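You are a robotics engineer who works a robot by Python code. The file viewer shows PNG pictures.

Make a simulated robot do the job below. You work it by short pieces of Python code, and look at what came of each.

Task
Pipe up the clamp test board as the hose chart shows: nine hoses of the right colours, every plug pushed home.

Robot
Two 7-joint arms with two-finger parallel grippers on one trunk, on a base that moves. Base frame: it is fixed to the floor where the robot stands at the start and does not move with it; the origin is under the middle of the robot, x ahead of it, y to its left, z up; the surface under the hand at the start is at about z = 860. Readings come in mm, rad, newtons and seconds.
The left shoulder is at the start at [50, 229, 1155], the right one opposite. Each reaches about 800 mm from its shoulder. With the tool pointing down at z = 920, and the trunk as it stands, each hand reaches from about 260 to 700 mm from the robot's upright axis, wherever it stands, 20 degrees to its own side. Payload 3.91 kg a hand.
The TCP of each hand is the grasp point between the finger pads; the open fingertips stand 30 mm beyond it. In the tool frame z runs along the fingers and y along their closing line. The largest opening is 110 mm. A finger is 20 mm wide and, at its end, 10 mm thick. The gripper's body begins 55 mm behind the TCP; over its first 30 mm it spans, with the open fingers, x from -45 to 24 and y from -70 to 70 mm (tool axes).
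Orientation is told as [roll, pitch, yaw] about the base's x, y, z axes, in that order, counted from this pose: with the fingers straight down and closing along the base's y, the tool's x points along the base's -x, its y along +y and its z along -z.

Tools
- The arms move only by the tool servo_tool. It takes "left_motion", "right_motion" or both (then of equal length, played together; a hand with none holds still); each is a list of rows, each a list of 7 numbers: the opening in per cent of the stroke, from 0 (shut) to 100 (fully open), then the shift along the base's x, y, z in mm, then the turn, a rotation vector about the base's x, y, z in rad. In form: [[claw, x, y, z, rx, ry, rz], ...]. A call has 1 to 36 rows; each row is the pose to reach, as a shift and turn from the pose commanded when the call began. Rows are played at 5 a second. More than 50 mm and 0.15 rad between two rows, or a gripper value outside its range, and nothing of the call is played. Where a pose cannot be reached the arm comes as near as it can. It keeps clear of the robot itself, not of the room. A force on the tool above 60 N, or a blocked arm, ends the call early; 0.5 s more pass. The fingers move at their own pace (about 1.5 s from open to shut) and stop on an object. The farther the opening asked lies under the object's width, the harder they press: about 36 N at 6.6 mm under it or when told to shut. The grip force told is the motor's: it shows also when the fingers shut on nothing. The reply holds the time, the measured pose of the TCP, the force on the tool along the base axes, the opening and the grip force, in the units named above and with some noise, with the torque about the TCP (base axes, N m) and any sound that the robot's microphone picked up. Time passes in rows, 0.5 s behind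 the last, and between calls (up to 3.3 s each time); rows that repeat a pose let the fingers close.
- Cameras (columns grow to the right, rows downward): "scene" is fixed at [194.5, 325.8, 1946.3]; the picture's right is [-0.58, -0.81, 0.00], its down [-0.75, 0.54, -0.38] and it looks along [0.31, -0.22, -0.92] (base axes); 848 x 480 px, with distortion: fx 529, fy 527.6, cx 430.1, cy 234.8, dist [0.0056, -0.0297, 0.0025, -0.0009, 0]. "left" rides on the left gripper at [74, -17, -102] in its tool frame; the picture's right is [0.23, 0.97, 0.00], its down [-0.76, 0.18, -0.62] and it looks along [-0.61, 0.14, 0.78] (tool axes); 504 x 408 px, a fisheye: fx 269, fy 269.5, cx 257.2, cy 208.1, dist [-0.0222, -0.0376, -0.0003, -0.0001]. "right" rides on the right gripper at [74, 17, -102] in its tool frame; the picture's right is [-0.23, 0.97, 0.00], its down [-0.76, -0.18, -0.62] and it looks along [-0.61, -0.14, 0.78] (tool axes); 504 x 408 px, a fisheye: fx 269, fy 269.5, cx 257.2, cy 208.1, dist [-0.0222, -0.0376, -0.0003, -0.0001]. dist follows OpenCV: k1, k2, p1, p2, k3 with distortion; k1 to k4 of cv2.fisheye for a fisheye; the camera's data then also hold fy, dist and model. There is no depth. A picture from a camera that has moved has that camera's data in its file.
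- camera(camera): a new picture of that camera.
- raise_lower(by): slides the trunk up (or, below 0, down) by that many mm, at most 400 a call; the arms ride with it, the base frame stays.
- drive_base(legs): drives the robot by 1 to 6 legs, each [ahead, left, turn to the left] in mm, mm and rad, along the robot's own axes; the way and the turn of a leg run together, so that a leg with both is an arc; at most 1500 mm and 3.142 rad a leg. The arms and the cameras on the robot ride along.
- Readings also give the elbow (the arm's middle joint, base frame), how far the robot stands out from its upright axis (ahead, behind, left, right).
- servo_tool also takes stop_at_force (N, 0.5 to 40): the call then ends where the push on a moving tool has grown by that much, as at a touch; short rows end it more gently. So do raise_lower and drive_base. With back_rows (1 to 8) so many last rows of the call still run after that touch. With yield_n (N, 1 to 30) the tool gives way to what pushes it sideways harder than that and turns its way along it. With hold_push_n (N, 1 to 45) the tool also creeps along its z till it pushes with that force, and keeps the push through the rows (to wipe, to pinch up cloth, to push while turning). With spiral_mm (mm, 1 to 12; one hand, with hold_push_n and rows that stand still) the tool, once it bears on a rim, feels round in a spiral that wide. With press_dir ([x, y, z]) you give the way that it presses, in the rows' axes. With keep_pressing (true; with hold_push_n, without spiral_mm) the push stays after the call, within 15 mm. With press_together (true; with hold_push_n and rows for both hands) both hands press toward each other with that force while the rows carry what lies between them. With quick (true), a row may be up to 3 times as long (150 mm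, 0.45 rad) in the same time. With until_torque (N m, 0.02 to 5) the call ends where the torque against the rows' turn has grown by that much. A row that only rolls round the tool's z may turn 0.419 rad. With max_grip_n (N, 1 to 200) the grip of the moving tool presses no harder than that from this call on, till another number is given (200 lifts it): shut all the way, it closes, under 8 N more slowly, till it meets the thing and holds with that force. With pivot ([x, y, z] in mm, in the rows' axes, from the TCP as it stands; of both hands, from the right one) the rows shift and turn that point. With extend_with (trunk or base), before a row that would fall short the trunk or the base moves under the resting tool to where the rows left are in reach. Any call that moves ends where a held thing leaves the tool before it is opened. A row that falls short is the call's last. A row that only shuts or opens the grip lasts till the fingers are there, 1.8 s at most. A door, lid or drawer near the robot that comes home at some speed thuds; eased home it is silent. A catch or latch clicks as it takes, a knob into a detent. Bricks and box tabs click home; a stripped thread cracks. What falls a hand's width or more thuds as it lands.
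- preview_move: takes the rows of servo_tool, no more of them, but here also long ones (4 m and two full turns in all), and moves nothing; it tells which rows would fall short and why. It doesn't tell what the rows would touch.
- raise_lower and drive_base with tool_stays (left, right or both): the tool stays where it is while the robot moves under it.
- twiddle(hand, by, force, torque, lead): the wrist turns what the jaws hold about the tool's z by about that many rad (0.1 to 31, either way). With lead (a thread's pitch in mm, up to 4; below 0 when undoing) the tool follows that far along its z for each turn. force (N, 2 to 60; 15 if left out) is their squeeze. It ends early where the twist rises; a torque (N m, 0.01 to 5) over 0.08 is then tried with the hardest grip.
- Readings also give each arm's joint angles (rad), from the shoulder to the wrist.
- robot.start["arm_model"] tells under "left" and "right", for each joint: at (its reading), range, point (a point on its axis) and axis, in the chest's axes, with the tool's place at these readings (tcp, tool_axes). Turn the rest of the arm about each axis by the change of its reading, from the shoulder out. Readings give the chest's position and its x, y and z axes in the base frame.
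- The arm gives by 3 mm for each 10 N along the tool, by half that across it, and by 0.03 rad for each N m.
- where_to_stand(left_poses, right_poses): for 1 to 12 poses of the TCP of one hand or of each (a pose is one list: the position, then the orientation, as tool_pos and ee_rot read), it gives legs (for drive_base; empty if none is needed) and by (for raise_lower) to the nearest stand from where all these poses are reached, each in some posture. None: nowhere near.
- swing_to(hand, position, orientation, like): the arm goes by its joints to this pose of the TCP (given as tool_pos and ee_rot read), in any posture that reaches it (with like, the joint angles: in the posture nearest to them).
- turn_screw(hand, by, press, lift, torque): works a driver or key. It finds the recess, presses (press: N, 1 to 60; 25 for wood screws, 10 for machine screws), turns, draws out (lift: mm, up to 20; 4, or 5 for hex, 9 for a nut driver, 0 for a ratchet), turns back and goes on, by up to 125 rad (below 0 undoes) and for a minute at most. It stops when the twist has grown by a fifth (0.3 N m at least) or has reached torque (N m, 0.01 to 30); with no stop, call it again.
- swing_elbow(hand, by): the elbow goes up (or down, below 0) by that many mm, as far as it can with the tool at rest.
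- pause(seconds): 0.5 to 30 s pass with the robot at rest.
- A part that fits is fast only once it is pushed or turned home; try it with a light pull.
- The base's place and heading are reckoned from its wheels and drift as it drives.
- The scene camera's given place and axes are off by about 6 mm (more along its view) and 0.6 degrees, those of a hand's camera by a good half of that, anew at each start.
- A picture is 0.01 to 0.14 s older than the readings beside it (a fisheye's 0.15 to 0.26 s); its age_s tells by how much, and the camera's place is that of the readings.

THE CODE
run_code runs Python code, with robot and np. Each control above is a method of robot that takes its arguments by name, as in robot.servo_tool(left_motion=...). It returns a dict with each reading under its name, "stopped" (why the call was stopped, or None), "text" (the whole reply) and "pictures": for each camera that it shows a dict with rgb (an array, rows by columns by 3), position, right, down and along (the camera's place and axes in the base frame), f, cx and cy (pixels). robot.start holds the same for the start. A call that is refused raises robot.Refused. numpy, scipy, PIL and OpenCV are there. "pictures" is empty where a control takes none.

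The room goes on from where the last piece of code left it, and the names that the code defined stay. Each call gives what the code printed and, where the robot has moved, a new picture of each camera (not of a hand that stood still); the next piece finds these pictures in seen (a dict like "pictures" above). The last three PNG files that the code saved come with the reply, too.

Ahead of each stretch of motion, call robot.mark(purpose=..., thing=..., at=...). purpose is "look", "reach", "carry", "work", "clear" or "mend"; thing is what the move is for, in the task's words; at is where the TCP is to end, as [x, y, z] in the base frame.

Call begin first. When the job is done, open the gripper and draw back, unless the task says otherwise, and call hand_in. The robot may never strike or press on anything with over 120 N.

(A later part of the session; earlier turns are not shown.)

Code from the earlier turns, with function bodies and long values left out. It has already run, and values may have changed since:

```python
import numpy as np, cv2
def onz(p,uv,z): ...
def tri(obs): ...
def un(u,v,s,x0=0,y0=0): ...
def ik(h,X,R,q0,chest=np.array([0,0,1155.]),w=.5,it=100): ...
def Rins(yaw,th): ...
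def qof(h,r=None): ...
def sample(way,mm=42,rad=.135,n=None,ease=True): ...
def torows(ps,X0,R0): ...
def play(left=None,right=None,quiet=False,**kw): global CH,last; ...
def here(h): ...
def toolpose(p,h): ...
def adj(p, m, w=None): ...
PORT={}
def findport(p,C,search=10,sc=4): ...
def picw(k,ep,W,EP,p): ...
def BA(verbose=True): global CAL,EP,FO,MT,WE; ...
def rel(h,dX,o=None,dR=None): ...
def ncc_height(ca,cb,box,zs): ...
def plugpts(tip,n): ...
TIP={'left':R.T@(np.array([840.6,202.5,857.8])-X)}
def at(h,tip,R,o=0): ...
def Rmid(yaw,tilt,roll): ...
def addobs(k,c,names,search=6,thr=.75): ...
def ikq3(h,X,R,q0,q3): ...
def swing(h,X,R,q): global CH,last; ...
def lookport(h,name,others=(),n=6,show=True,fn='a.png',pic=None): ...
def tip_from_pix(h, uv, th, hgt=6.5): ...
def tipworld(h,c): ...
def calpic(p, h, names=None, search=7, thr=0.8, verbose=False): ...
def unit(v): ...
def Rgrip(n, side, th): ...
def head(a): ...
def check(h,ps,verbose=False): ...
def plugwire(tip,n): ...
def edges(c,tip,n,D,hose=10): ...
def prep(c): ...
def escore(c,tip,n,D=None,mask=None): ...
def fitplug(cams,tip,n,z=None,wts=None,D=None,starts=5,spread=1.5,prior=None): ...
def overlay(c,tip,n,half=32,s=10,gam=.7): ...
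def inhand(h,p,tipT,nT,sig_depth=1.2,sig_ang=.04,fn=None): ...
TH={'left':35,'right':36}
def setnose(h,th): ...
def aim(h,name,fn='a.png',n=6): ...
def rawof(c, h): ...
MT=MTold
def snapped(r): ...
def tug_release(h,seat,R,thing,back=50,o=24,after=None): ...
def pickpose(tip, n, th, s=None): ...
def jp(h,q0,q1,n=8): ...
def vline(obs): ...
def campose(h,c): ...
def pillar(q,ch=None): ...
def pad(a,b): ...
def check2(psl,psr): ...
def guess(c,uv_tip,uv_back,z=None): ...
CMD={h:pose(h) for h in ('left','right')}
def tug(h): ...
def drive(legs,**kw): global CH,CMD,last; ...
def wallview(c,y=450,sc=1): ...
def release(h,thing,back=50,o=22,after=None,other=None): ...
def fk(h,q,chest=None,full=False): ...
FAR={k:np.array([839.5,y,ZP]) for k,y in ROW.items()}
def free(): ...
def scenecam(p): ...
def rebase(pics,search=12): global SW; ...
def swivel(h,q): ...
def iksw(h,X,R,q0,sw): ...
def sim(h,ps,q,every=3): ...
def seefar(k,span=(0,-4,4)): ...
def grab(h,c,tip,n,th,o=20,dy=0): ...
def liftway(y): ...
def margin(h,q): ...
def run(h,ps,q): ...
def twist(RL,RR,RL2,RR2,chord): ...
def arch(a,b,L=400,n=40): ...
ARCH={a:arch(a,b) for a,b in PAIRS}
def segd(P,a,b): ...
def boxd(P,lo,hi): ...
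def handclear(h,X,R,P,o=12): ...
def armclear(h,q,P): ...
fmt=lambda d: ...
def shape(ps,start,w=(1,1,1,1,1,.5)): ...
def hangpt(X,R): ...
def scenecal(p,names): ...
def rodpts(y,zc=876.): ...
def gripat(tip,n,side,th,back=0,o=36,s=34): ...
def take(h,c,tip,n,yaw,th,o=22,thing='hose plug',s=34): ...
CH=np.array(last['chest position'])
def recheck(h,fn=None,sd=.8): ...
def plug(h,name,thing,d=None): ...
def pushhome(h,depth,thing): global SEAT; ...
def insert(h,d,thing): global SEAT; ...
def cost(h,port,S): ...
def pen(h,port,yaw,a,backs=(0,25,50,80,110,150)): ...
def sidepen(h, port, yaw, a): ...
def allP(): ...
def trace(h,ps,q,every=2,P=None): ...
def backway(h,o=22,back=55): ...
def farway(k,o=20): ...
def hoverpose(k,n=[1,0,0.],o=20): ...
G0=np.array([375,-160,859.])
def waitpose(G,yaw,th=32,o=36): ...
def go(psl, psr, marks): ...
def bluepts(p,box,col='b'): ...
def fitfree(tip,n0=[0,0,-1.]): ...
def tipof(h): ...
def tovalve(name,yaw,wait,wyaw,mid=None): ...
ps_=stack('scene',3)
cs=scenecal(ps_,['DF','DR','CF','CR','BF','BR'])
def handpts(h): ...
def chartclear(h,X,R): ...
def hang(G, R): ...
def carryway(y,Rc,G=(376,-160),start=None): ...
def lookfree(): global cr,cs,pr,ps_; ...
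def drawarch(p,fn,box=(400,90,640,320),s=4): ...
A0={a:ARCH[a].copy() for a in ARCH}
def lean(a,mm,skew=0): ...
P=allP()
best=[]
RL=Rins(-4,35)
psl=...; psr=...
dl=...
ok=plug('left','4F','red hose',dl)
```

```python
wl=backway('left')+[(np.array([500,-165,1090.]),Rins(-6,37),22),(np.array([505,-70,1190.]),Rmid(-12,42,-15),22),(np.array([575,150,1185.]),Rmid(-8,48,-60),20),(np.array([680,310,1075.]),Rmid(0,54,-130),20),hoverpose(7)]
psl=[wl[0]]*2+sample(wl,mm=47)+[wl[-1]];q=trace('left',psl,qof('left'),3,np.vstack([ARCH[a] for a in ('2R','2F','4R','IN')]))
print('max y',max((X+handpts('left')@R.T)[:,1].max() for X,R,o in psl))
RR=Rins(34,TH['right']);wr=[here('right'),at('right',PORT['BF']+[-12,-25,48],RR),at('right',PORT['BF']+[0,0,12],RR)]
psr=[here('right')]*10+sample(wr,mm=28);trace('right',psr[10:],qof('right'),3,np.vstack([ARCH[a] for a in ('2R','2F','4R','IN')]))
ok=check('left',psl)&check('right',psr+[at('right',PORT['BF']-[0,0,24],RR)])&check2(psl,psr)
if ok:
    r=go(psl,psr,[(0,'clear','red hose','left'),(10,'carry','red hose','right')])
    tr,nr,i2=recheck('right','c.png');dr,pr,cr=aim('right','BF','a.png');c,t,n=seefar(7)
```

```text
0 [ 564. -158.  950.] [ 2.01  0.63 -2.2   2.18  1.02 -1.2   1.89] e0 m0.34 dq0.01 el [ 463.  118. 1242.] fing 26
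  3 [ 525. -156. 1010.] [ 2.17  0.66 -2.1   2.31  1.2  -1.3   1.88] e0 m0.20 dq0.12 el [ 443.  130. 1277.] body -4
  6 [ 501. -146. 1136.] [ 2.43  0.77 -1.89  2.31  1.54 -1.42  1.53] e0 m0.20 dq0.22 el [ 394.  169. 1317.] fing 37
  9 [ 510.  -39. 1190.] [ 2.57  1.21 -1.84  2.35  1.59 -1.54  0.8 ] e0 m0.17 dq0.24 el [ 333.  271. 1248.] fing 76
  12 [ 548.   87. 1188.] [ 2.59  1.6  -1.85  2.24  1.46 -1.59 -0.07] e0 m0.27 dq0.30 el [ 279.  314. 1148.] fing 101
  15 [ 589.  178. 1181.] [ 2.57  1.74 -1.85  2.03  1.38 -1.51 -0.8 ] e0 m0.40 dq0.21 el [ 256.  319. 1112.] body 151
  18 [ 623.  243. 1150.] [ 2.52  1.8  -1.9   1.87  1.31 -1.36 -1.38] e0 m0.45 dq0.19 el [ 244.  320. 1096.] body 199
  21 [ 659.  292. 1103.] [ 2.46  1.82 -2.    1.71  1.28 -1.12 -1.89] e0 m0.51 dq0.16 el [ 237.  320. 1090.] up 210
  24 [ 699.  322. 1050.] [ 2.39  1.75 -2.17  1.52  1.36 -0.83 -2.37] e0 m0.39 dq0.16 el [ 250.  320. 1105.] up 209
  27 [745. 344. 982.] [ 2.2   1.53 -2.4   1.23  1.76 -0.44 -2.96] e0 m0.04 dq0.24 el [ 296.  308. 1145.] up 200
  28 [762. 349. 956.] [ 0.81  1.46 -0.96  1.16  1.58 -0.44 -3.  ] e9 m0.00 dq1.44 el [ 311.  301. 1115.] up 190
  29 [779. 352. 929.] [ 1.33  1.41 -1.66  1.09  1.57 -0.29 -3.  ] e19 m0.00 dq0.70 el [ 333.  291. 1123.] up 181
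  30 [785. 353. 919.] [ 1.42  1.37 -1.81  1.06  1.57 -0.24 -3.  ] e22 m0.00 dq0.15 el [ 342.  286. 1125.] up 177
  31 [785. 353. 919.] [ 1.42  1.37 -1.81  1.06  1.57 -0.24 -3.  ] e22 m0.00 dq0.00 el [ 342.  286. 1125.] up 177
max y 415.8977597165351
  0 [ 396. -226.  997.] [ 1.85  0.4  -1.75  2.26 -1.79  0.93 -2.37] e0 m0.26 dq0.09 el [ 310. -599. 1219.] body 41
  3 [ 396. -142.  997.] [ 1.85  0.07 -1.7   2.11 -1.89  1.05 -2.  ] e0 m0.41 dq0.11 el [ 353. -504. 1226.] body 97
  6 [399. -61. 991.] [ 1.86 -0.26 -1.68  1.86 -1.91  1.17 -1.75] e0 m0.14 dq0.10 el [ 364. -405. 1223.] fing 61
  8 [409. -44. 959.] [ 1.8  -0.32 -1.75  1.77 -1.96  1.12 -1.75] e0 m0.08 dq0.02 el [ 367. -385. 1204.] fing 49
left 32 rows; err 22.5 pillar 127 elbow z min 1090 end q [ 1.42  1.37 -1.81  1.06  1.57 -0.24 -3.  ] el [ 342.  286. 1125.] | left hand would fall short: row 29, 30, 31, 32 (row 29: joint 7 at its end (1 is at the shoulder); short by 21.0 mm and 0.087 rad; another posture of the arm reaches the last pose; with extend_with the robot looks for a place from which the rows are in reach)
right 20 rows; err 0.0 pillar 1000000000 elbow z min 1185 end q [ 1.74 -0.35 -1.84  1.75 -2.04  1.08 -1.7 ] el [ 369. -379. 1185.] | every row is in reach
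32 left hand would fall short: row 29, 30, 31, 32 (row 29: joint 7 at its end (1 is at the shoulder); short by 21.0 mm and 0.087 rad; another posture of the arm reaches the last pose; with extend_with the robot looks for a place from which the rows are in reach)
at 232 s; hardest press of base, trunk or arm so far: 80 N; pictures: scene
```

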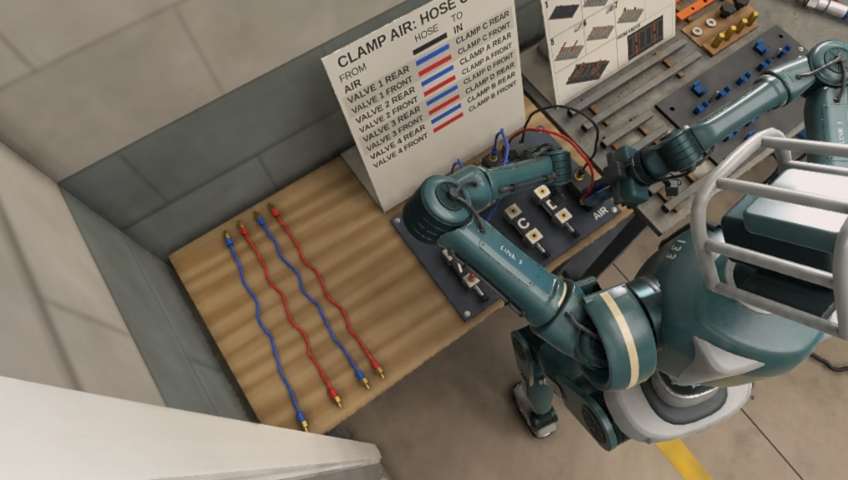

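```python
for k,yw in ((7,0),(7,8),(6,0),(8,0),(8,8),(9,8)):
    X,R=pickpose(FAR[k],head(yw),35);q=np.array([1.6,1.23,-2.18,1.19,.86,-.14,-2.09])
    for q3 in (-2.5,-2.1,-1.7,-1.3,-.9):
        q,e=ikq3('left',X,R,np.r_[q[:2],q3,q[3],.8,-.3,-2.1],q3);print(k,yw,q,'e%.0f'%e,fk('left',q,CH,True)[2][3].round())
```

```text
7 0 [ 1.62  1.15 -2.5   0.78  0.44  0.28 -1.47] e0 [ 394.  249. 1133.]
7 0 [ 1.44  1.21 -2.1   0.78 -0.13  0.26 -1.11] e0 [ 381.  259. 1115.]
7 0 [ 1.22  1.24 -1.7   0.78 -0.59  0.29 -0.84] e0 [ 371.  264. 1098.]
7 0 [ 1.    1.29 -1.36  0.97  1.46 -0.23 -3.  ] e25 [ 351.  276. 1089.]
7 0 [ 0.79  1.27 -1.04  0.98  1.35 -0.29 -3.  ] e26 [ 344.  276. 1074.]
7 8 [ 1.67  1.19 -2.44  0.95  1.97 -0.03 -3.  ] e5 [ 386.  256. 1140.]
7 8 [ 1.48  1.24 -2.09  0.92  1.81 -0.12 -3.  ] e2 [ 375.  264. 1121.]
7 8 [ 1.24  1.26 -1.7   0.91  1.65 -0.2  -3.  ] e1 [ 366.  268. 1102.]
7 8 [ 0.99  1.25 -1.3   0.91  1.49 -0.28 -3.  ] e1 [ 359.  270. 1083.]
7 8 [ 0.76  1.22 -0.91  0.93  1.32 -0.36 -3.  ] e2 [ 351.  269. 1062.]
6 0 [ 1.71  1.18 -2.5   0.96  0.38  0.13 -1.46] e0 [ 388.  255. 1144.]
6 0 [ 1.48  1.27 -2.06  1.03  1.71 -0.1  -3.  ] e11 [ 368.  269. 1123.]
6 0 [ 1.24  1.29 -1.7   1.03  1.58 -0.18 -3.  ] e11 [ 359.  273. 1106.]
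6 0 [ 0.99  1.29 -1.33  1.03  1.46 -0.25 -3.  ] e11 [ 352.  275. 1088.]
6 0 [ 0.76  1.26 -0.98  1.04  1.33 -0.32 -3.  ] e12 [ 345.  275. 1070.]
8 0 [ 1.41  1.06 -2.5   0.43  0.55  0.52 -1.4 ] e0 [ 410.  230. 1100.]
8 0 [ 1.31  1.1  -2.1   0.43  0.12  0.49 -1.27] e0 [ 401.  237. 1092.]
8 0 [ 1.18  1.12 -1.7   0.43 -0.28  0.5  -1.14] e0 [ 394.  241. 1081.]
8 0 [ 1.05  1.11 -1.3   0.43 -0.65  0.53 -1.03] e0 [ 389.  242. 1069.]
8 0 [ 0.92  1.09 -0.9   0.43 -1.01  0.57 -0.95] e0 [ 387.  240. 1056.]
8 8 [ 1.56  1.12 -2.5   0.67  0.39  0.24 -1.29] e0 [ 401.  242. 1125.]
8 8 [ 1.4   1.17 -2.1   0.67 -0.24  0.23 -0.91] e0 [ 388.  252. 1109.]
8 8 [ 1.21  1.25 -1.67  0.84  1.64 -0.19 -3.  ] e18 [ 367.  267. 1099.]
8 8 [ 1.    1.25 -1.33  0.84  1.49 -0.25 -3.  ] e18 [ 360.  269. 1083.]
8 8 [ 0.81  1.23 -1.    0.85  1.35 -0.32 -3.  ] e19 [ 354.  269. 1067.]
9 8 [ 1.37  1.05 -2.5   0.37  0.51  0.44 -1.26] e0 [ 410.  228. 1094.]
9 8 [ 1.28  1.09 -2.1   0.37  0.07  0.43 -1.13] e0 [ 402.  234. 1087.]
9 8 [ 1.17  1.1  -1.7   0.37 -0.35  0.44 -0.99] e0 [ 396.  238. 1078.]
9 8 [ 0.99  1.26 -1.35  0.79  1.5  -0.23 -3.  ] e32 [ 357.  271. 1084.]
9 8 [ 0.82  1.25 -1.05  0.8   1.37 -0.28 -3.  ] e32 [ 351.  271. 1070.]
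at 232 s; hardest press of base, trunk or arm so far: 80 N; pictures: none, as the robot has not moved
```

```python
print(N8,N9)
def hover2(k,yw,th=35,n=None,o=24):
    n=np.array([1.,0,0]) if n is None else n;n2=head(yw);X,R=pickpose(FAR[k]-32*n+32*n2,n2,th);return (X-8*n2+5*head(yw+90)+[0,0,42],R,o),(X,R,o)
for k in (7,6):
  for yw in (6,9,12,15):
    hv,pk=hover2(k,yw);y=FAR[k][1]
    w=wl[:-2]+[(np.array([680,y-45,1075.]),Rmid(yw*.7,54,-130),22),hv,pk];ps=sample(w,mm=30,rad=.1)
    q,me,mm,j,dq=run('left',ps,qof('left'));print(k,yw,q,'e%.0f m%.2f j%d dq%.2f'%(me,mm,j,dq),robot.preview_move(left_motion=torows(sample(w,mm=47),*CMD['left']))['text'][:90])
```

```text
[ 1.   -0.05  0.  ] [ 0.99 -0.14  0.  ]
7 6 [ 1.14  1.27 -1.54  0.92  1.57 -0.22 -3.  ] e8 m0.00 j7 dq0.40 left hand would fall short: row 28, 29 (row 28: joint 7 at its end (1 is at the shoulder);
7 9 [ 1.36  1.25 -1.89  0.9   1.73 -0.16 -3.  ] e0 m0.00 j7 dq0.25 every row is in reach
7 12 [ 1.65  1.18 -2.41  0.93  1.36 -0.06 -2.35] e0 m0.11 j3 dq0.20 every row is in reach
7 15 [ 1.61  1.2  -2.31  0.96  0.99 -0.14 -2.01] e0 m0.14 j3 dq0.20 every row is in reach
6 6 [ 1.67  1.21 -2.38  1.02  1.38 -0.05 -2.47] e0 m0.11 j3 dq0.20 every row is in reach
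6 9 [ 1.61  1.22 -2.26  1.05  0.95 -0.14 -2.07] e0 m0.14 j3 dq0.20 every row is in reach
6 12 [ 1.62  1.22 -2.25  1.07  0.77 -0.2  -1.86] e0 m0.16 j3 dq0.20 every row is in reach
6 15 [ 1.63  1.21 -2.28  1.09  0.68 -0.26 -1.72] e0 m0.17 j4 dq0.20 every row is in reach
at 232 s; hardest press of base, trunk or arm so far: 80 N; pictures: scene
```

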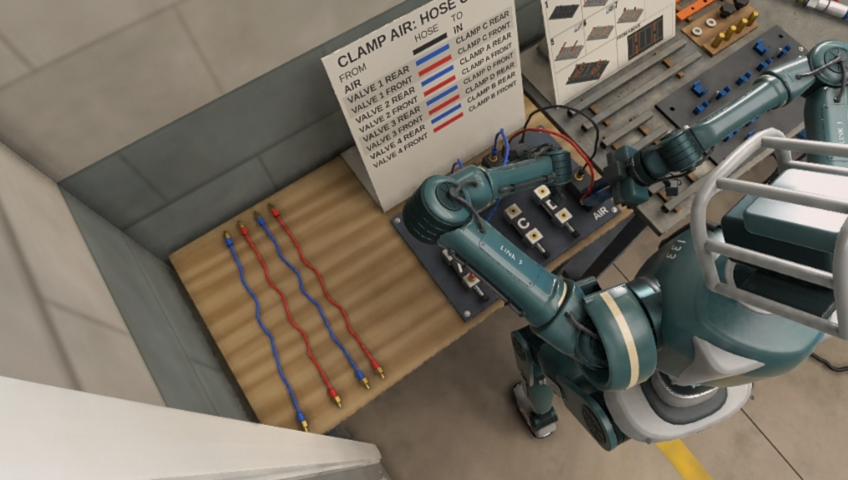

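```python
CH0=CH.copy()
for dz in (0,-100,-200):
  CH=CH0+[0,0,dz]
  for k,n in ((8,N8),(9,N9)):
    h0=np.degrees(np.arctan2(n[1],n[0]))
    for th in (35,50,60):
      out=[]
      for dy in (0,10):
        hv,pk=hover2(k,h0+dy,th,unit(n));q=np.array([2.4,1.7,-2.0,1.7,1.28,-1.1,-1.9])
        w=[(np.array([660,290,1100.+dz*.3]),Rmid(0,52,-120),22),(np.array([740,FAR[k][1]-25,1000.]),Rmid(h0+dy,90-th,-165),22),hv,pk]
        q,_=ik('left',*w[0][:2],q,CH);q,me,mm,j,dq=run('left',sample(w,mm=30,rad=.1),q);out.append('%s e%.0f m%.2f'%(np.round(q,1).tolist(),me,mm))
      print(dz,k,th,*out)
CH=CH0
```

```text
0 8 35 [1.2, 1.3, -1.7, 0.9, 1.6, -0.1, -3.0] e50 m0.00 [1.1, 1.3, -1.5, 0.8, 1.6, -0.2, -3.0] e23 m0.00
0 8 50 [1.4, 1.3, -1.8, 0.9, 1.6, -0.4, -3.0] e61 m0.00 [1.3, 1.2, -1.6, 0.8, 1.6, -0.5, -3.0] e37 m0.00
0 8 60 [1.5, 1.2, -1.9, 0.8, 1.6, -0.6, -3.0] e72 m0.00 [1.4, 1.2, -1.7, 0.7, 1.6, -0.7, -3.0] e50 m0.00
0 9 35 [1.3, 1.3, -1.9, 0.9, 1.6, -0.0, -3.0] e78 m0.00 [1.1, 1.3, -1.6, 0.8, 1.6, -0.1, -3.0] e51 m0.00
0 9 50 [1.5, 1.3, -2.0, 0.9, 1.6, -0.3, -3.0] e88 m0.00 [1.3, 1.2, -1.8, 0.8, 1.6, -0.4, -3.0] e64 m0.00
0 9 60 [1.5, 1.2, -2.1, 0.8, 1.6, -0.5, -3.0] e98 m0.00 [1.4, 1.2, -1.8, 0.7, 1.6, -0.6, -3.0] e76 m0.00
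-100 8 35 [1.8, 1.4, -2.1, 1.0, 1.6, -0.3, -3.0] e49 m0.00 [1.6, 1.4, -1.8, 1.0, 1.6, -0.4, -3.0] e19 m0.00
-100 8 50 [1.8, 1.3, -2.1, 1.0, 1.6, -0.6, -3.0] e62 m0.00 [1.7, 1.3, -1.9, 0.9, 1.6, -0.7, -3.0] e35 m0.00
-100 8 60 [1.8, 1.2, -2.1, 0.9, 1.6, -0.8, -3.0] e74 m0.00 [1.7, 1.2, -1.9, 0.8, 1.6, -0.9, -3.0] e49 m0.00
-100 9 35 [2.0, 1.4, -2.4, 1.0, 1.6, -0.2, -3.0] e79 m0.00 [1.7, 1.4, -2.0, 1.0, 1.6, -0.3, -3.0] e49 m0.00
-100 9 50 [2.0, 1.3, -2.3, 1.0, 1.6, -0.5, -3.0] e91 m0.00 [1.8, 1.3, -2.0, 0.9, 1.6, -0.6, -3.0] e64 m0.00
-100 9 60 [2.0, 1.3, -2.3, 0.9, 1.6, -0.7, -3.0] e102 m0.00 [1.8, 1.2, -2.0, 0.8, 1.6, -0.8, -3.0] e76 m0.00
-200 8 35 [2.3, 1.4, -2.5, 1.1, 1.6, -0.5, -3.0] e54 m0.00 [2.1, 1.4, -2.2, 1.0, 1.6, -0.6, -3.0] e23 m0.00
-200 8 50 [2.2, 1.3, -2.3, 1.0, 1.6, -0.8, -3.0] e70 m0.00 [2.1, 1.2, -2.1, 0.9, 1.6, -0.9, -3.0] e42 m0.00
-200 8 60 [2.1, 1.2, -2.2, 0.9, 1.6, -1.0, -3.0] e83 m0.00 [2.0, 1.2, -2.0, 0.8, 1.6, -1.0, -3.0] e57 m0.00
-200 9 35 [2.4, 1.4, -2.6, 1.1, 1.5, -0.5, -3.0] e85 m0.00 [2.3, 1.4, -2.4, 1.0, 1.6, -0.5, -3.0] e54 m0.00
-200 9 50 [2.4, 1.3, -2.5, 1.0, 1.6, -0.7, -3.0] e99 m0.00 [2.2, 1.3, -2.3, 0.9, 1.6, -0.8, -3.0] e71 m0.00
-200 9 60 [2.3, 1.2, -2.4, 0.9, 1.6, -0.9, -3.0] e111 m0.00 [2.1, 1.2, -2.2, 0.8, 1.6, -0.9, -3.0] e85 m0.00
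at 232 s; hardest press of base, trunk or arm so far: 80 N; pictures: none, as the robot has not moved
```

```python
P=np.vstack([ARCH[a] for a in ('2R','2F','4R','4F','3R','3F')])
for nm in ('1R','1F'):
  for yw in (-70,-85,-100):
    X,R,o=at('left',PORT[nm]-[0,0,20],Rins(yw,35))
    for q3 in (-2.3,-1.7,-1.1):
        q,e=ikq3('left',X,R,np.array([1.9,1.3,q3,2.0,1.5,-.8,0.]),q3);d=armclear('left',q,P);k=min(d,key=d.get)
        print(nm,yw,q,'e%.0f'%e,'flipped q5 %.2f q7 %.2f'%(q[4]-np.pi,q[6]+np.pi),fk('left',q,CH,True)[2][3].round(),k,round(d[k]),'chart %.0f'%chartclear('left',X,R))
```

```text
1R -70 [ 2.09  1.41 -2.3   1.81  2.03 -0.87 -0.79] e0 flipped q5 -1.11 q7 2.35 [ 328.  293. 1163.] body 49 chart 45
1R -70 [ 1.56  1.44 -1.7   1.81  1.94 -0.95 -0.74] e0 flipped q5 -1.20 q7 2.40 [ 325.  296. 1139.] body 49 chart 45
1R -70 [ 1.01  1.43 -1.1   1.81  1.87 -1.02 -0.71] e0 flipped q5 -1.28 q7 2.43 [ 322.  296. 1117.] body 49 chart 45
1R -85 [ 2.06  1.31 -2.3   1.66  2.25 -0.99 -1.18] e0 flipped q5 -0.89 q7 1.97 [ 351.  279. 1174.] fing 53 chart 36
1R -85 [ 1.56  1.36 -1.7   1.66  2.1  -1.1  -1.09] e0 flipped q5 -1.05 q7 2.05 [ 346.  284. 1138.] fing 53 chart 36
1R -85 [ 1.05  1.35 -1.1   1.66  1.97 -1.2  -1.04] e0 flipped q5 -1.17 q7 2.11 [ 343.  284. 1107.] fing 53 chart 36
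1R -100 [ 2.01  1.2  -2.3   1.5   2.4  -1.14 -1.5 ] e0 flipped q5 -0.74 q7 1.65 [ 378.  259. 1183.] fing 52 chart 20
1R -100 [ 1.56  1.27 -1.7   1.5   2.18 -1.27 -1.38] e0 flipped q5 -0.96 q7 1.76 [ 371.  267. 1138.] fing 52 chart 20
1R -100 [ 1.1   1.24 -1.1   1.5   2.01 -1.4  -1.3 ] e0 flipped q5 -1.13 q7 1.84 [ 368.  266. 1097.] fing 52 chart 20
1F -70 [ 2.14  1.53 -2.3   1.95  1.92 -0.91 -0.7 ] e0 flipped q5 -1.23 q7 2.44 [ 299.  307. 1146.] body 19 chart 78
1F -70 [ 1.55  1.54 -1.7   1.95  1.89 -0.93 -0.69] e0 flipped q5 -1.25 q7 2.45 [ 298.  308. 1139.] body 19 chart 78
1F -70 [ 0.97  1.53 -1.1   1.95  1.87 -0.95 -0.68] e0 flipped q5 -1.27 q7 2.46 [ 297.  308. 1133.] body 19 chart 78
1F -85 [ 2.1   1.43 -2.3   1.81  2.14 -1.01 -1.08] e0 flipped q5 -1.00 q7 2.06 [ 322.  297. 1160.] body 30 chart 69
1F -85 [ 1.56  1.46 -1.7   1.81  2.06 -1.07 -1.04] e0 flipped q5 -1.08 q7 2.10 [ 319.  299. 1139.] body 30 chart 69
1F -85 [ 1.01  1.45 -1.1   1.81  1.99 -1.13 -1.01] e0 flipped q5 -1.15 q7 2.14 [ 317.  299. 1120.] body 30 chart 69
1F -100 [ 2.06  1.32 -2.3   1.67  2.29 -1.13 -1.41] e0 flipped q5 -0.85 q7 1.74 [ 350.  280. 1174.] body 38 chart 53
1F -100 [ 1.56  1.37 -1.7   1.67  2.15 -1.23 -1.32] e0 flipped q5 -0.99 q7 1.82 [ 345.  285. 1138.] body 38 chart 53
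1F -100 [ 1.05  1.35 -1.1   1.67  2.04 -1.33 -1.26] e0 flipped q5 -1.10 q7 1.88 [ 342.  285. 1107.] body 38 chart 53
at 232 s; hardest press of base, trunk or arm so far: 80 N; pictures: none, as the robot has not moved
```

```python
hv,pk=hover2(7,14,o=27);wl=wl[:-2]+[(np.array([680,300,1075.]),Rmid(10,54,-130),25),hv]
psl=[wl[0]]*2+sample(wl,mm=47)+[wl[-1]]
ok=check('left',psl+[pk])&check2(psl,psr)
if ok:
    r=go(psl,psr,[(0,'clear','red hose','left'),(10,'carry','red hose','right')])
    tr,nr,i2=recheck('right','c.png');dr,pr,cr=aim('right','BF','a.png');c,t,n=seefar(7)
```

```text
left 32 rows; err 0.0 pillar 127 elbow z min 1099 end q [ 1.61  1.2  -2.31  0.95  1.07 -0.12 -2.1 ] el [ 385.  257. 1133.] | every row is in reach
31 every row is in reach
t 239.2 stopped: None
left [785.  346.5 920.9] F [0.2, 0.8, 0.3] T [0.03, -0.02, 0.0] w 26.5 g 0.0 q [ 1.75  1.31 -2.22  1.07  1.2  -0.28 -2.38] el [ 355.  276. 1137.]
right [409.6 -40.9 958.1] F [-0.2, 0.1, -0.6] T [0.0, 0.02, -0.05] w 11.9 g 35.9 q [ 1.82 -0.33 -1.74  1.75 -1.93  1.12 -1.77] el [ 365. -382. 1204.]
  >> left joints allow a turn about the tool's z of: [0.873, -5.585]
  >> right joints allow a turn about the tool's z of: [4.014, -1.222]
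  >> hardest press of base, trunk or arm so far: 80 N
  >> stops so far: 1
in hand [16.89 -0.32 51.88] angle 31.0 ny 0.018 shift [ 0.33 -0.32  0.48] score 36.0
cal ['BF', 'CR', 'CF', 'DF'] [ 0.3  -1.33  1.72 -1.46 -0.88 -1.24] rms px 0.07
port-tip [ -3.24  -1.82 -13.11] score 0.94 model [ -3.24  -1.82 -13.11] nose [-0.003, 0.001, -1.0] cam-CMD [ 2.92  3.41 -0.61]
plug [841.32 348.37 858.  ] [1.0, 0.001, 0.0] score 63 vs [-1.23  0.75  0.  ]
at 239 s; hardest press of base, trunk or arm so far: 80 N; pictures: scene, right, left, c.png, a.png, b.png
```

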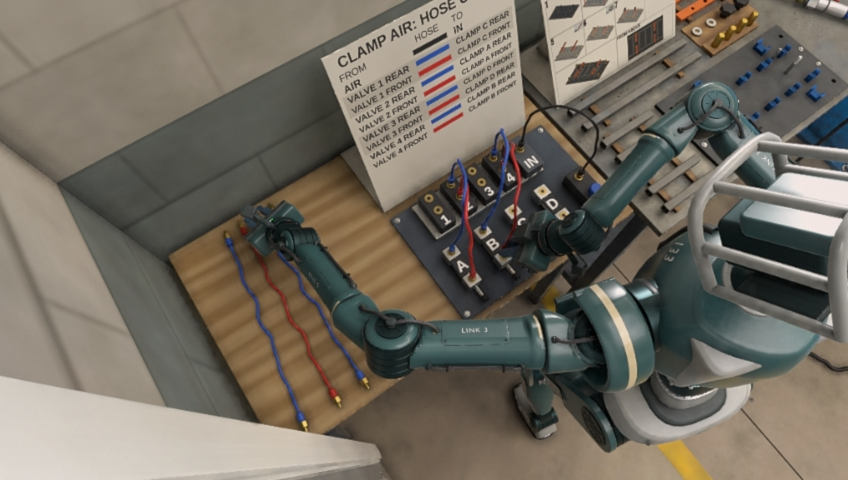

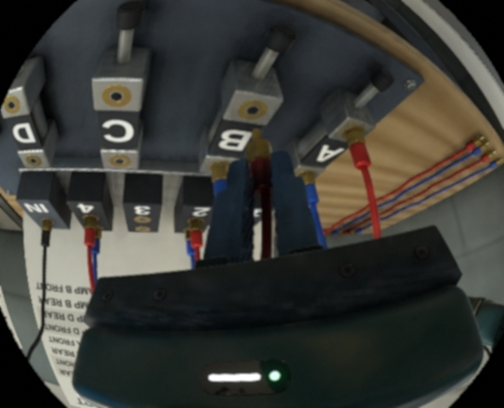

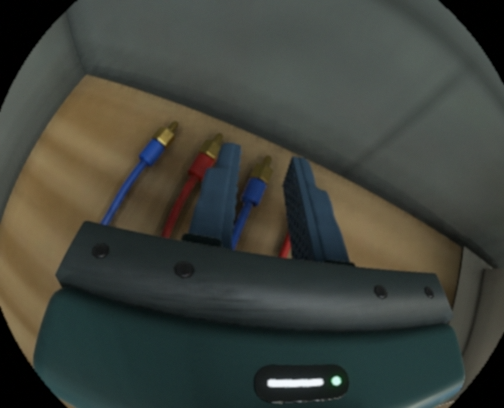

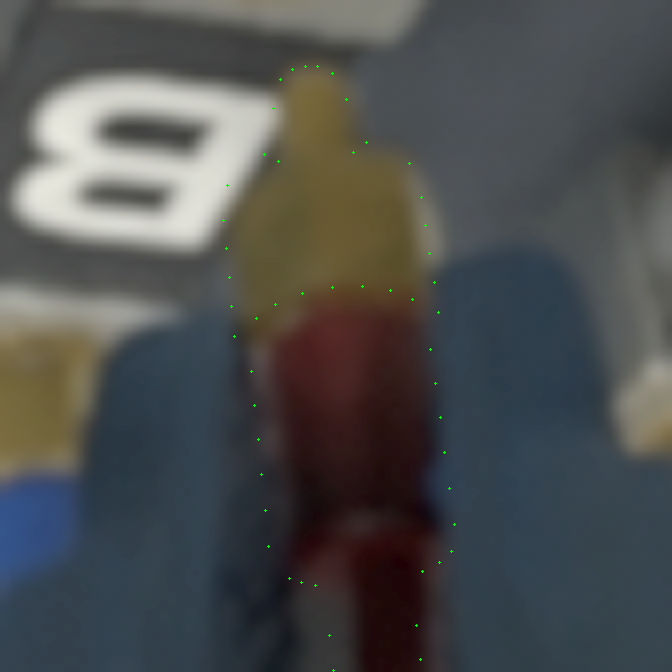

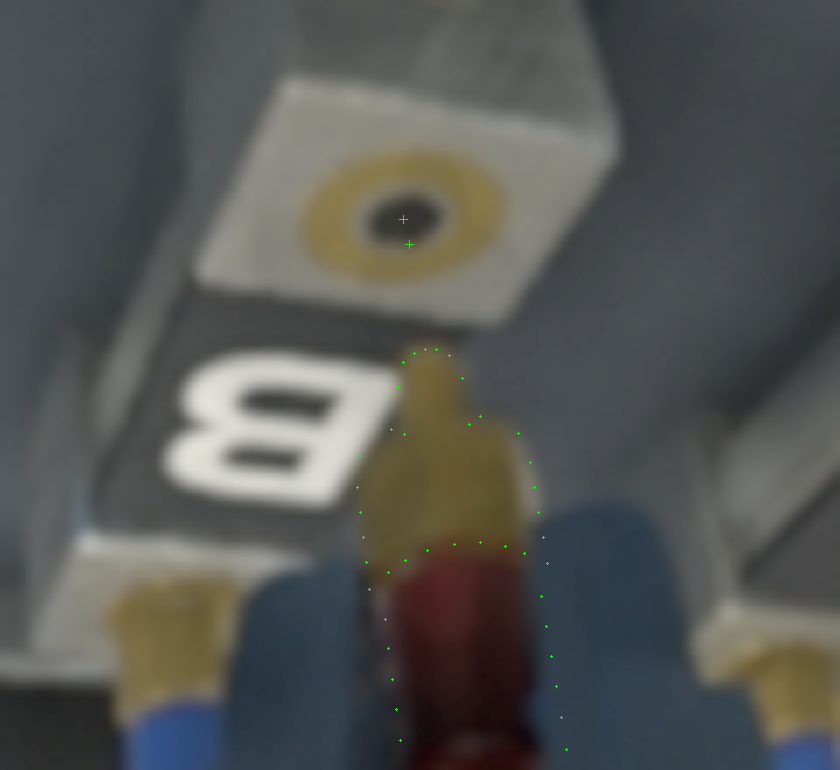

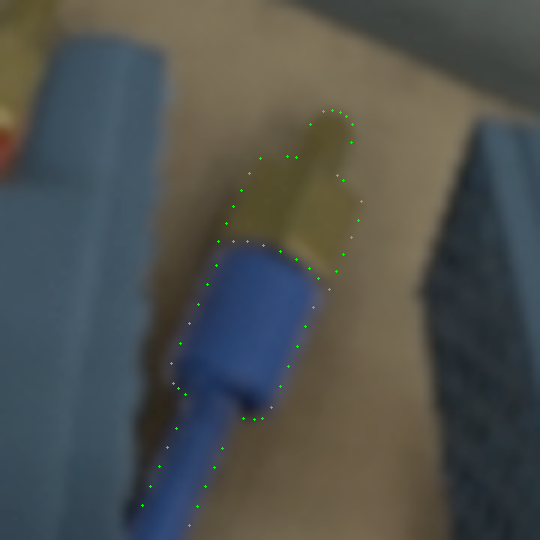

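```python
TIP['right']=np.array([16.7,0.,51.6]);ok=plug('right','BF','red hose');print('BF',ok)
```

```text
cal ['BF', 'CR', 'CF', 'DF'] [ 0.3  -1.33  1.72 -1.46 -0.88 -1.24] rms px 0.07
port-tip [ -3.22  -1.81 -12.86] score 0.94 model [ -3.22  -1.81 -12.86] nose [-0.003, 0.001, -1.0] cam-CMD [ 2.92  3.41 -0.61]
depth 4.4 [1.1 0.4 7.9] None
t 242.0 stopped: None
right [405.3 -45.6 932.8] F [1.0, 0.3, 24.9] T [0.18, -0.35, 0.0] w 11.9 g 36.1 q [ 1.79 -0.34 -1.81  1.78 -2.03  1.09 -1.69] el [ 365. -382. 1188.]
  >> right joints allow a turn about the tool's z of: [4.014, -1.396]
  >> heard: snap
  >> hardest press of base, trunk or arm so far: 80 N
  >> stops so far: 1
depth 12.4 snap True
t 242.8 stopped: None
right [406.8 -43.8 933.7] F [3.1, 5.0, -8.5] T [0.14, -0.07, 0.04] w 11.9 g 36.0 q [ 1.79 -0.34 -1.8   1.77 -1.99  1.09 -1.71] el [ 365. -380. 1192.]
  >> right joints allow a turn about the tool's z of: [4.014, -1.222]
  >> hardest press of base, trunk or arm so far: 80 N
  >> stops so far: 1
pull -8.5 N
BF True
at 243 s; hardest press of base, trunk or arm so far: 80 N; pictures: scene, right, b.png
```

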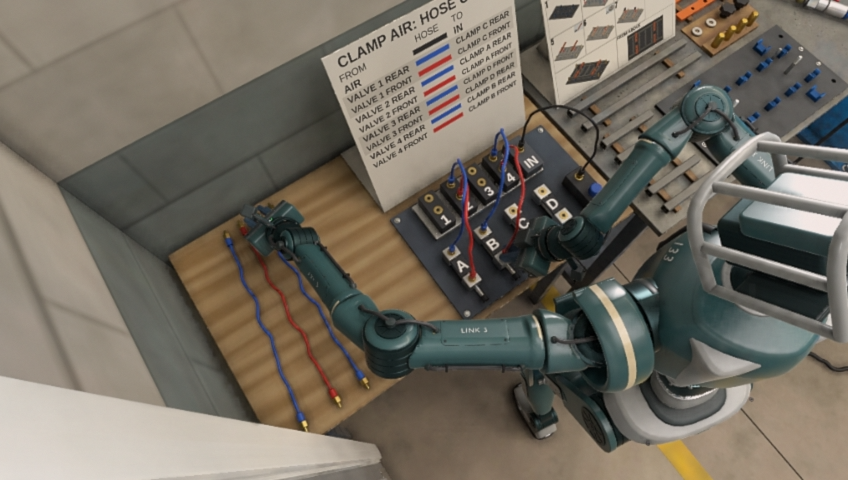

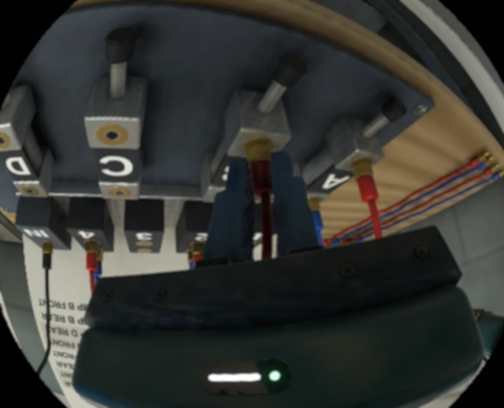

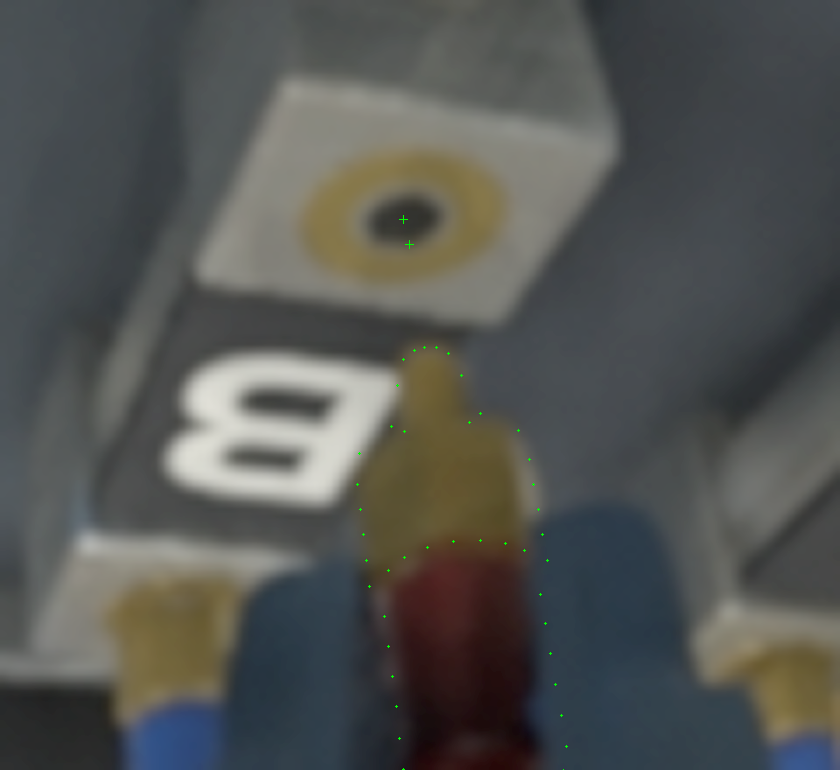

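```python
wr=backway('right')+[(np.array([358,-130,985.]),Rins(45,32),30),waitpose(G0,56,o=40)]
psr=[wr[0]]*2+sample(wr,mm=28)
if check('right',psr):
    robot.mark(purpose='clear',thing='red hose',at=list(map(float,psr[-1][0])));r=play(right=psr)
    c,t,n=seefar(7);n2=head(13);tv=t-32*n+32*n2
    robot.mark(purpose='reach',thing='blue hose',at=list(map(float,pickpose(tv,n2,35)[0])))
    pic=grab('left',c,tv,n2,35,27);print(TIP['left'])
```

```text
right 12 rows; err 0.0 pillar 1000000000 elbow z min 1192 end q [ 1.82  0.32 -1.87  2.42 -2.09  0.91 -2.08] el [ 325. -579. 1200.] | every row is in reach
t 245.7 stopped: None
right [ 338.6 -211.1  943.4] F [0.4, -0.7, 1.0] T [-0.01, -0.02, 0.0] w 39.9 g 0.0 q [ 1.8   0.32 -1.87  2.41 -2.1   0.92 -2.08] el [ 322. -580. 1196.]
  >> right joints allow a turn about the tool's z of: [5.934, -2.094]
  >> hardest press of base, trunk or arm so far: 80 N
  >> stops so far: 1
plug [842.63 347.35 858.  ] [1.0, 0.0, 0.0] score 63 vs [ 0.08 -0.28  0.  ]
move [  8.6   -1.44 -43.79] turn [ 0.2   0.37 -1.36]
None [793.3, 344.6, 875.3] [-0.4, 0.9, 0.8]
t 248.9 stopped: None
left [793.3 344.5 875.3] F [0.3, -0.7, 0.3] T [-0.05, -0.01, -0.02] w 12.2 g 36.2 q [ 1.58  1.22 -2.23  0.94  1.27 -0.14 -2.37] el [ 378.  258. 1120.]
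  >> left joints allow a turn about the tool's z of: [1.047, -5.76]
  >> hardest press of base, trunk or arm so far: 80 N
  >> stops so far: 1
corner z 850.5
in hand [14.49 -0.6  51.66] angle 35.1 ny 0.007 shift [ 0.51 -0.6   0.44] score 32.8
[14.49 -0.1  51.66]
at 249 s; hardest press of base, trunk or arm so far: 80 N; pictures: scene, right, left, b.png, a.png
```

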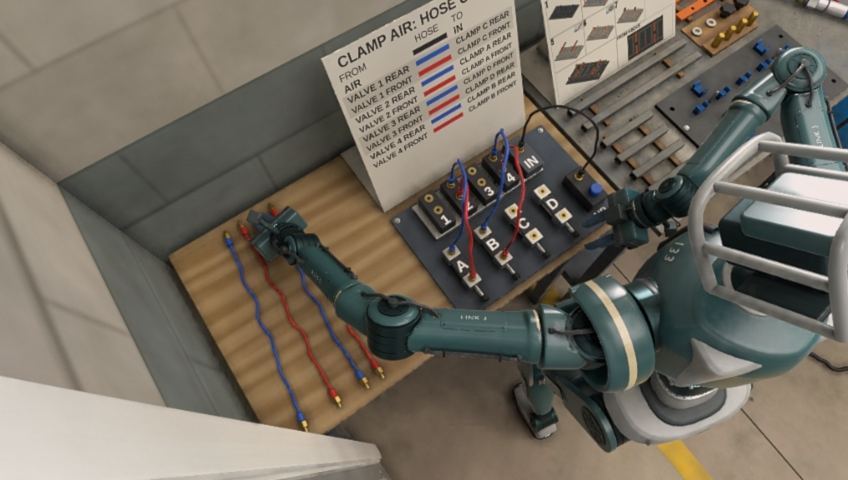

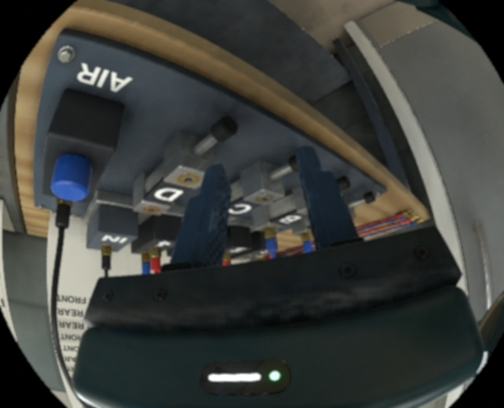

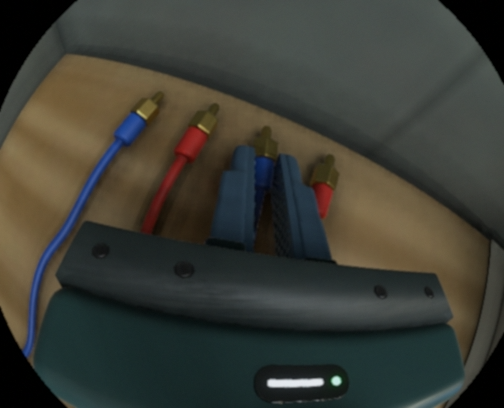

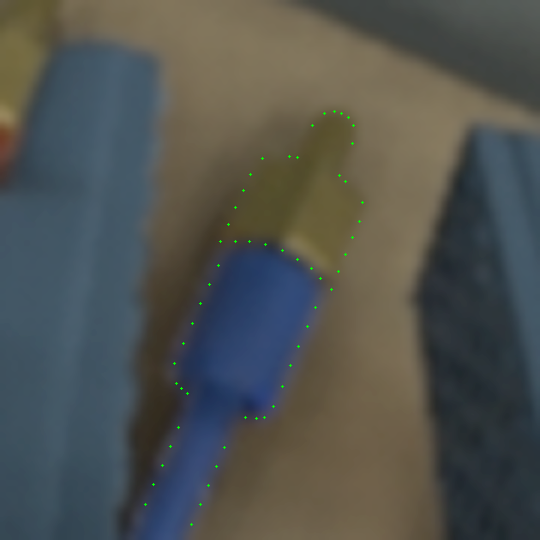

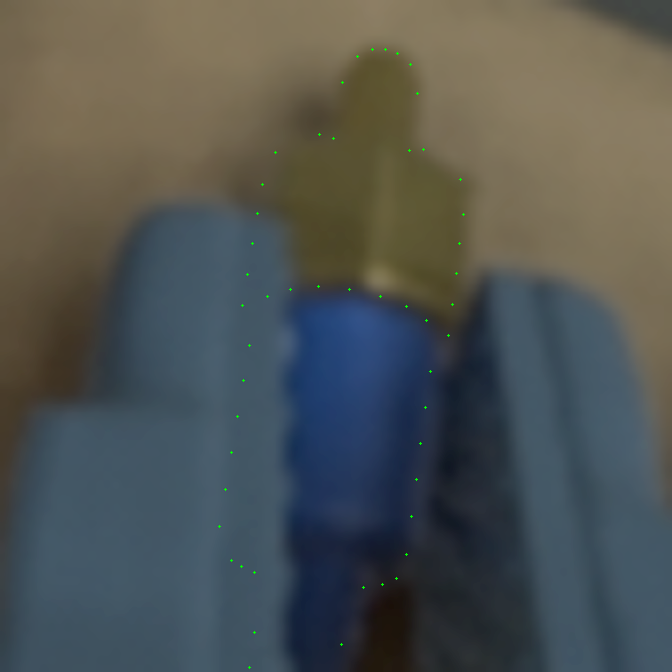

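```python
cl_=adj(pic,MT['left']);print('table corner',onz(cl_,[(65,55),(10,135)],851.))
def carryway(y,Rc,G=(378,-160),start=None,yw=10):
    R1=Rmid(-50,54,-83);s=start or here('left');up=(s[0]+[-8,0,35],s[1],0);ym=min(y,345)
    return [s,up,at('left',[778,ym-5+(y-ym)*.7,1010],Rmid(yw,56,-155)),at('left',[680,ym-25,1150],Rmid(yw-16,56,-125)),hang([445,ym-85,895],Rmid(-30,55,-98)),hang([378,135,918],R1),hang([347,52,918],R1),hang([352,-62,918],Rc),hang([G[0],G[1],905],Rc),hang([G[0],G[1],851],Rc)]
Rc=Rmid(-56,50,-75);w=carryway(348,Rc);psl=shape(sample(w,mm=47,rad=.14,ease=False),w[0])
print('max y',max((X+handpts('left')@R.T)[:,1].max() for X,R,o in psl))
for X,R,o in psl[10:]: print(hangpt(X,R).round(),end=' ')
print();q=trace('left',psl,qof('left'),3)
if check('left',psl):
    robot.mark(purpose='carry',thing='blue hose',at=list(map(float,psl[-1][0])))
    r=play(psl+[psl[-1]]);lookfree()
```

```text
table corner [[857.76 552.87 851.  ]
 [771.32 548.68 851.  ]]
max y 442.9248983600289
[520. 249. 801.] [490. 247. 836.] [462. 241. 865.] [437. 227. 888.] [415. 206. 903.] [396. 177. 911.] [380. 141. 915.] [368. 101. 917.] [360.  60. 918.] [354.  17. 918.] [354. -27. 917.] [359. -69. 913.] [ 364. -103.  901.] [ 369. -129.  889.] [ 374. -147.  877.] [ 377. -157.  865.] [ 378. -160.  855.] [ 378. -160.  851.] 
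  0 [791. 345. 883.] [ 1.62  1.24 -2.23  0.97  1.32 -0.16 -2.43] e0 m0.33 dq0.07 el [ 375.  264. 1128.] up 158
  3 [766. 338. 949.] [ 1.82  1.44 -2.13  1.23  1.19 -0.39 -2.35] e0 m0.43 dq0.11 el [ 324.  296. 1139.] up 187
  6 [ 706.  324. 1061.] [ 2.05  1.69 -1.87  1.52  1.29 -0.8  -2.32] e0 m0.68 dq0.14 el [ 255.  320. 1121.] up 208
  9 [ 633.  315. 1175.] [ 2.23  1.77 -1.58  1.58  1.51 -1.26 -2.27] e0 m0.73 dq0.16 el [ 237.  323. 1109.] up 211
  12 [ 561.  295. 1272.] [ 2.39  1.65 -1.35  1.42  1.71 -1.72 -2.12] e0 m0.29 dq0.13 el [ 263.  319. 1135.] up 207
  15 [ 507.  211. 1312.] [ 2.45  1.59 -1.28  1.54  1.96 -1.85 -1.77] e0 m0.15 dq0.13 el [ 273.  315. 1149.] up 206
  18 [ 473.   82. 1316.] [ 2.44  1.52 -1.29  1.86  2.12 -1.69 -1.37] e0 m0.32 dq0.13 el [ 286.  310. 1165.] up 205
  21 [ 472.  -50. 1309.] [ 2.4   1.27 -1.34  2.01  2.08 -1.46 -1.03] e0 m0.50 dq0.10 el [ 332.  278. 1219.] fing 195
  24 [ 488. -129. 1271.] [ 2.31  1.11 -1.42  2.09  1.94 -1.27 -0.86] e0 m0.42 dq0.05 el [ 366.  248. 1241.] fing 157
  27 [ 492. -142. 1245.] [ 2.27  1.11 -1.45  2.15  1.88 -1.2  -0.82] e0 m0.37 dq0.01 el [ 370.  246. 1236.] fing 135
left 28 rows; err 0.0 pillar 108 elbow z min 1109 end q [ 2.27  1.11 -1.45  2.15  1.88 -1.2  -0.82] el [ 370.  246. 1236.] | every row is in reach
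t 254.8 stopped: None
left [ 491.8 -141.8 1246.8] F [-1.0, -0.4, -1.0] T [0.01, 0.01, 0.0] w 12.2 g 35.8 q [ 2.2   1.1  -1.37  2.14  1.85 -1.25 -0.8 ] el [ 377.  241. 1229.]
  >> left joints allow a turn about the tool's z of: [2.094, -3.84]
  >> hardest press of base, trunk or arm so far: 80 N
  >> stops so far: 1
scene shift [0. 0. 0.] 4
cal ['CF', 'DR', 'DF'] [ 0.36 -0.51  0.92  0.77 -1.5  -1.72] rms px 0.12
at 256 s; hardest press of base, trunk or arm so far: 80 N; pictures: scene, left, a.png, b.png
```

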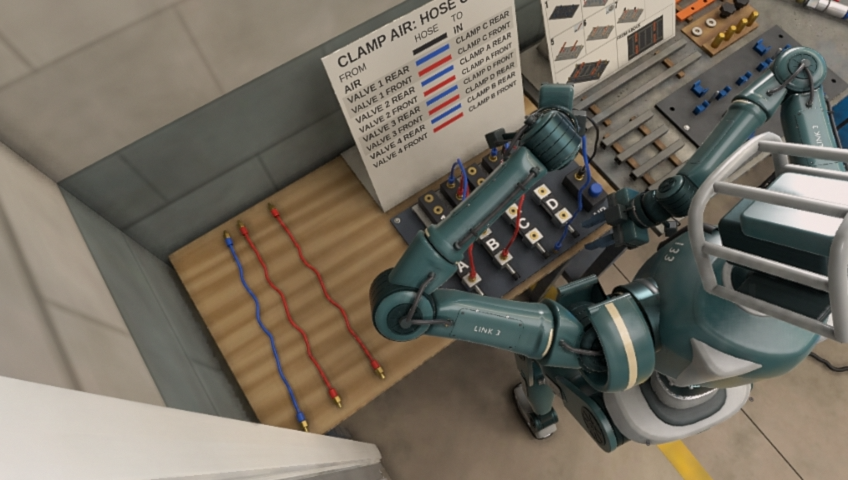

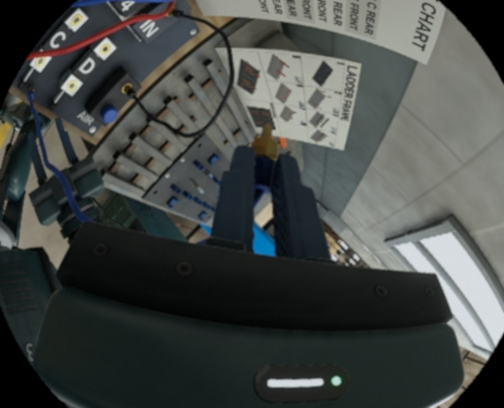

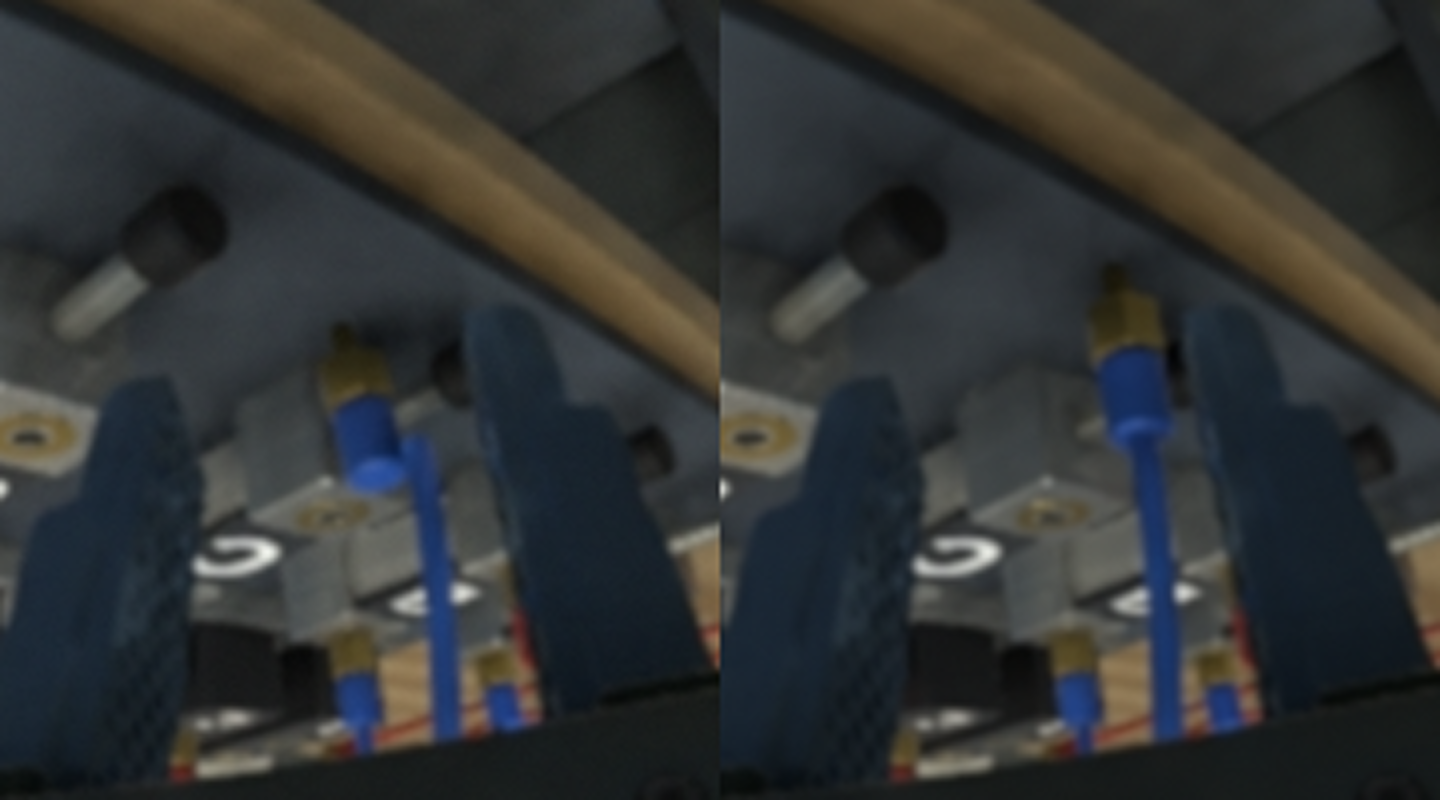

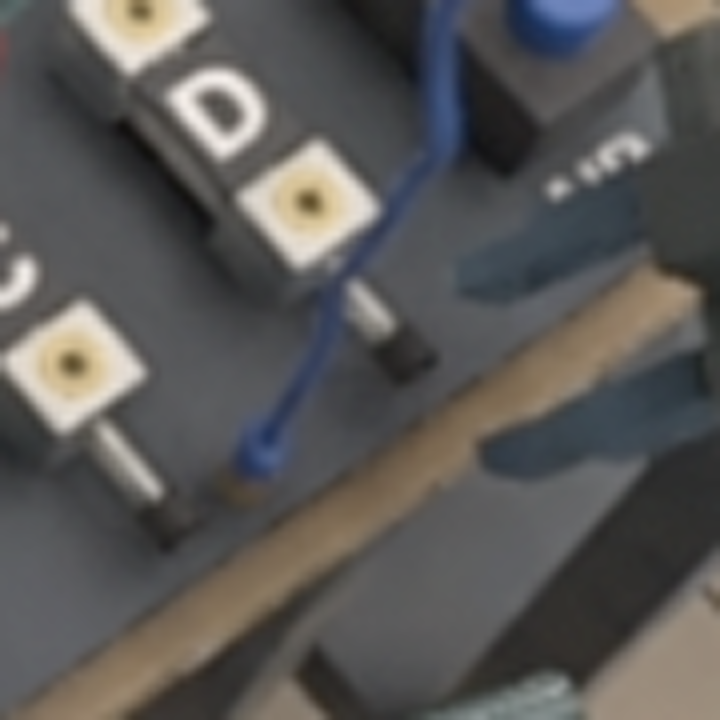

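```python
lookfree()
hexc,e1=tri([(cs,un(243,488,8,525,190)),(cr,un(1125-720,322,4,180,70))]);print(hexc,e1)
t,n=fitfree(hexc-[0,0,15.7])
```

```text
scene shift [0. 0. 0.] 4
cal ['CF', 'DR', 'DF'] [ 0.36 -0.51  0.92  0.77 -1.5  -1.72] rms px 0.12
[ 369.29 -144.93  873.41] [1.2, 1.2]
plug [ 368.91 -147.23  860.46] [-0.04, -0.012, -0.999] score 98
at 256 s; hardest press of base, trunk or arm so far: 80 N; pictures: b.png, a.png
```

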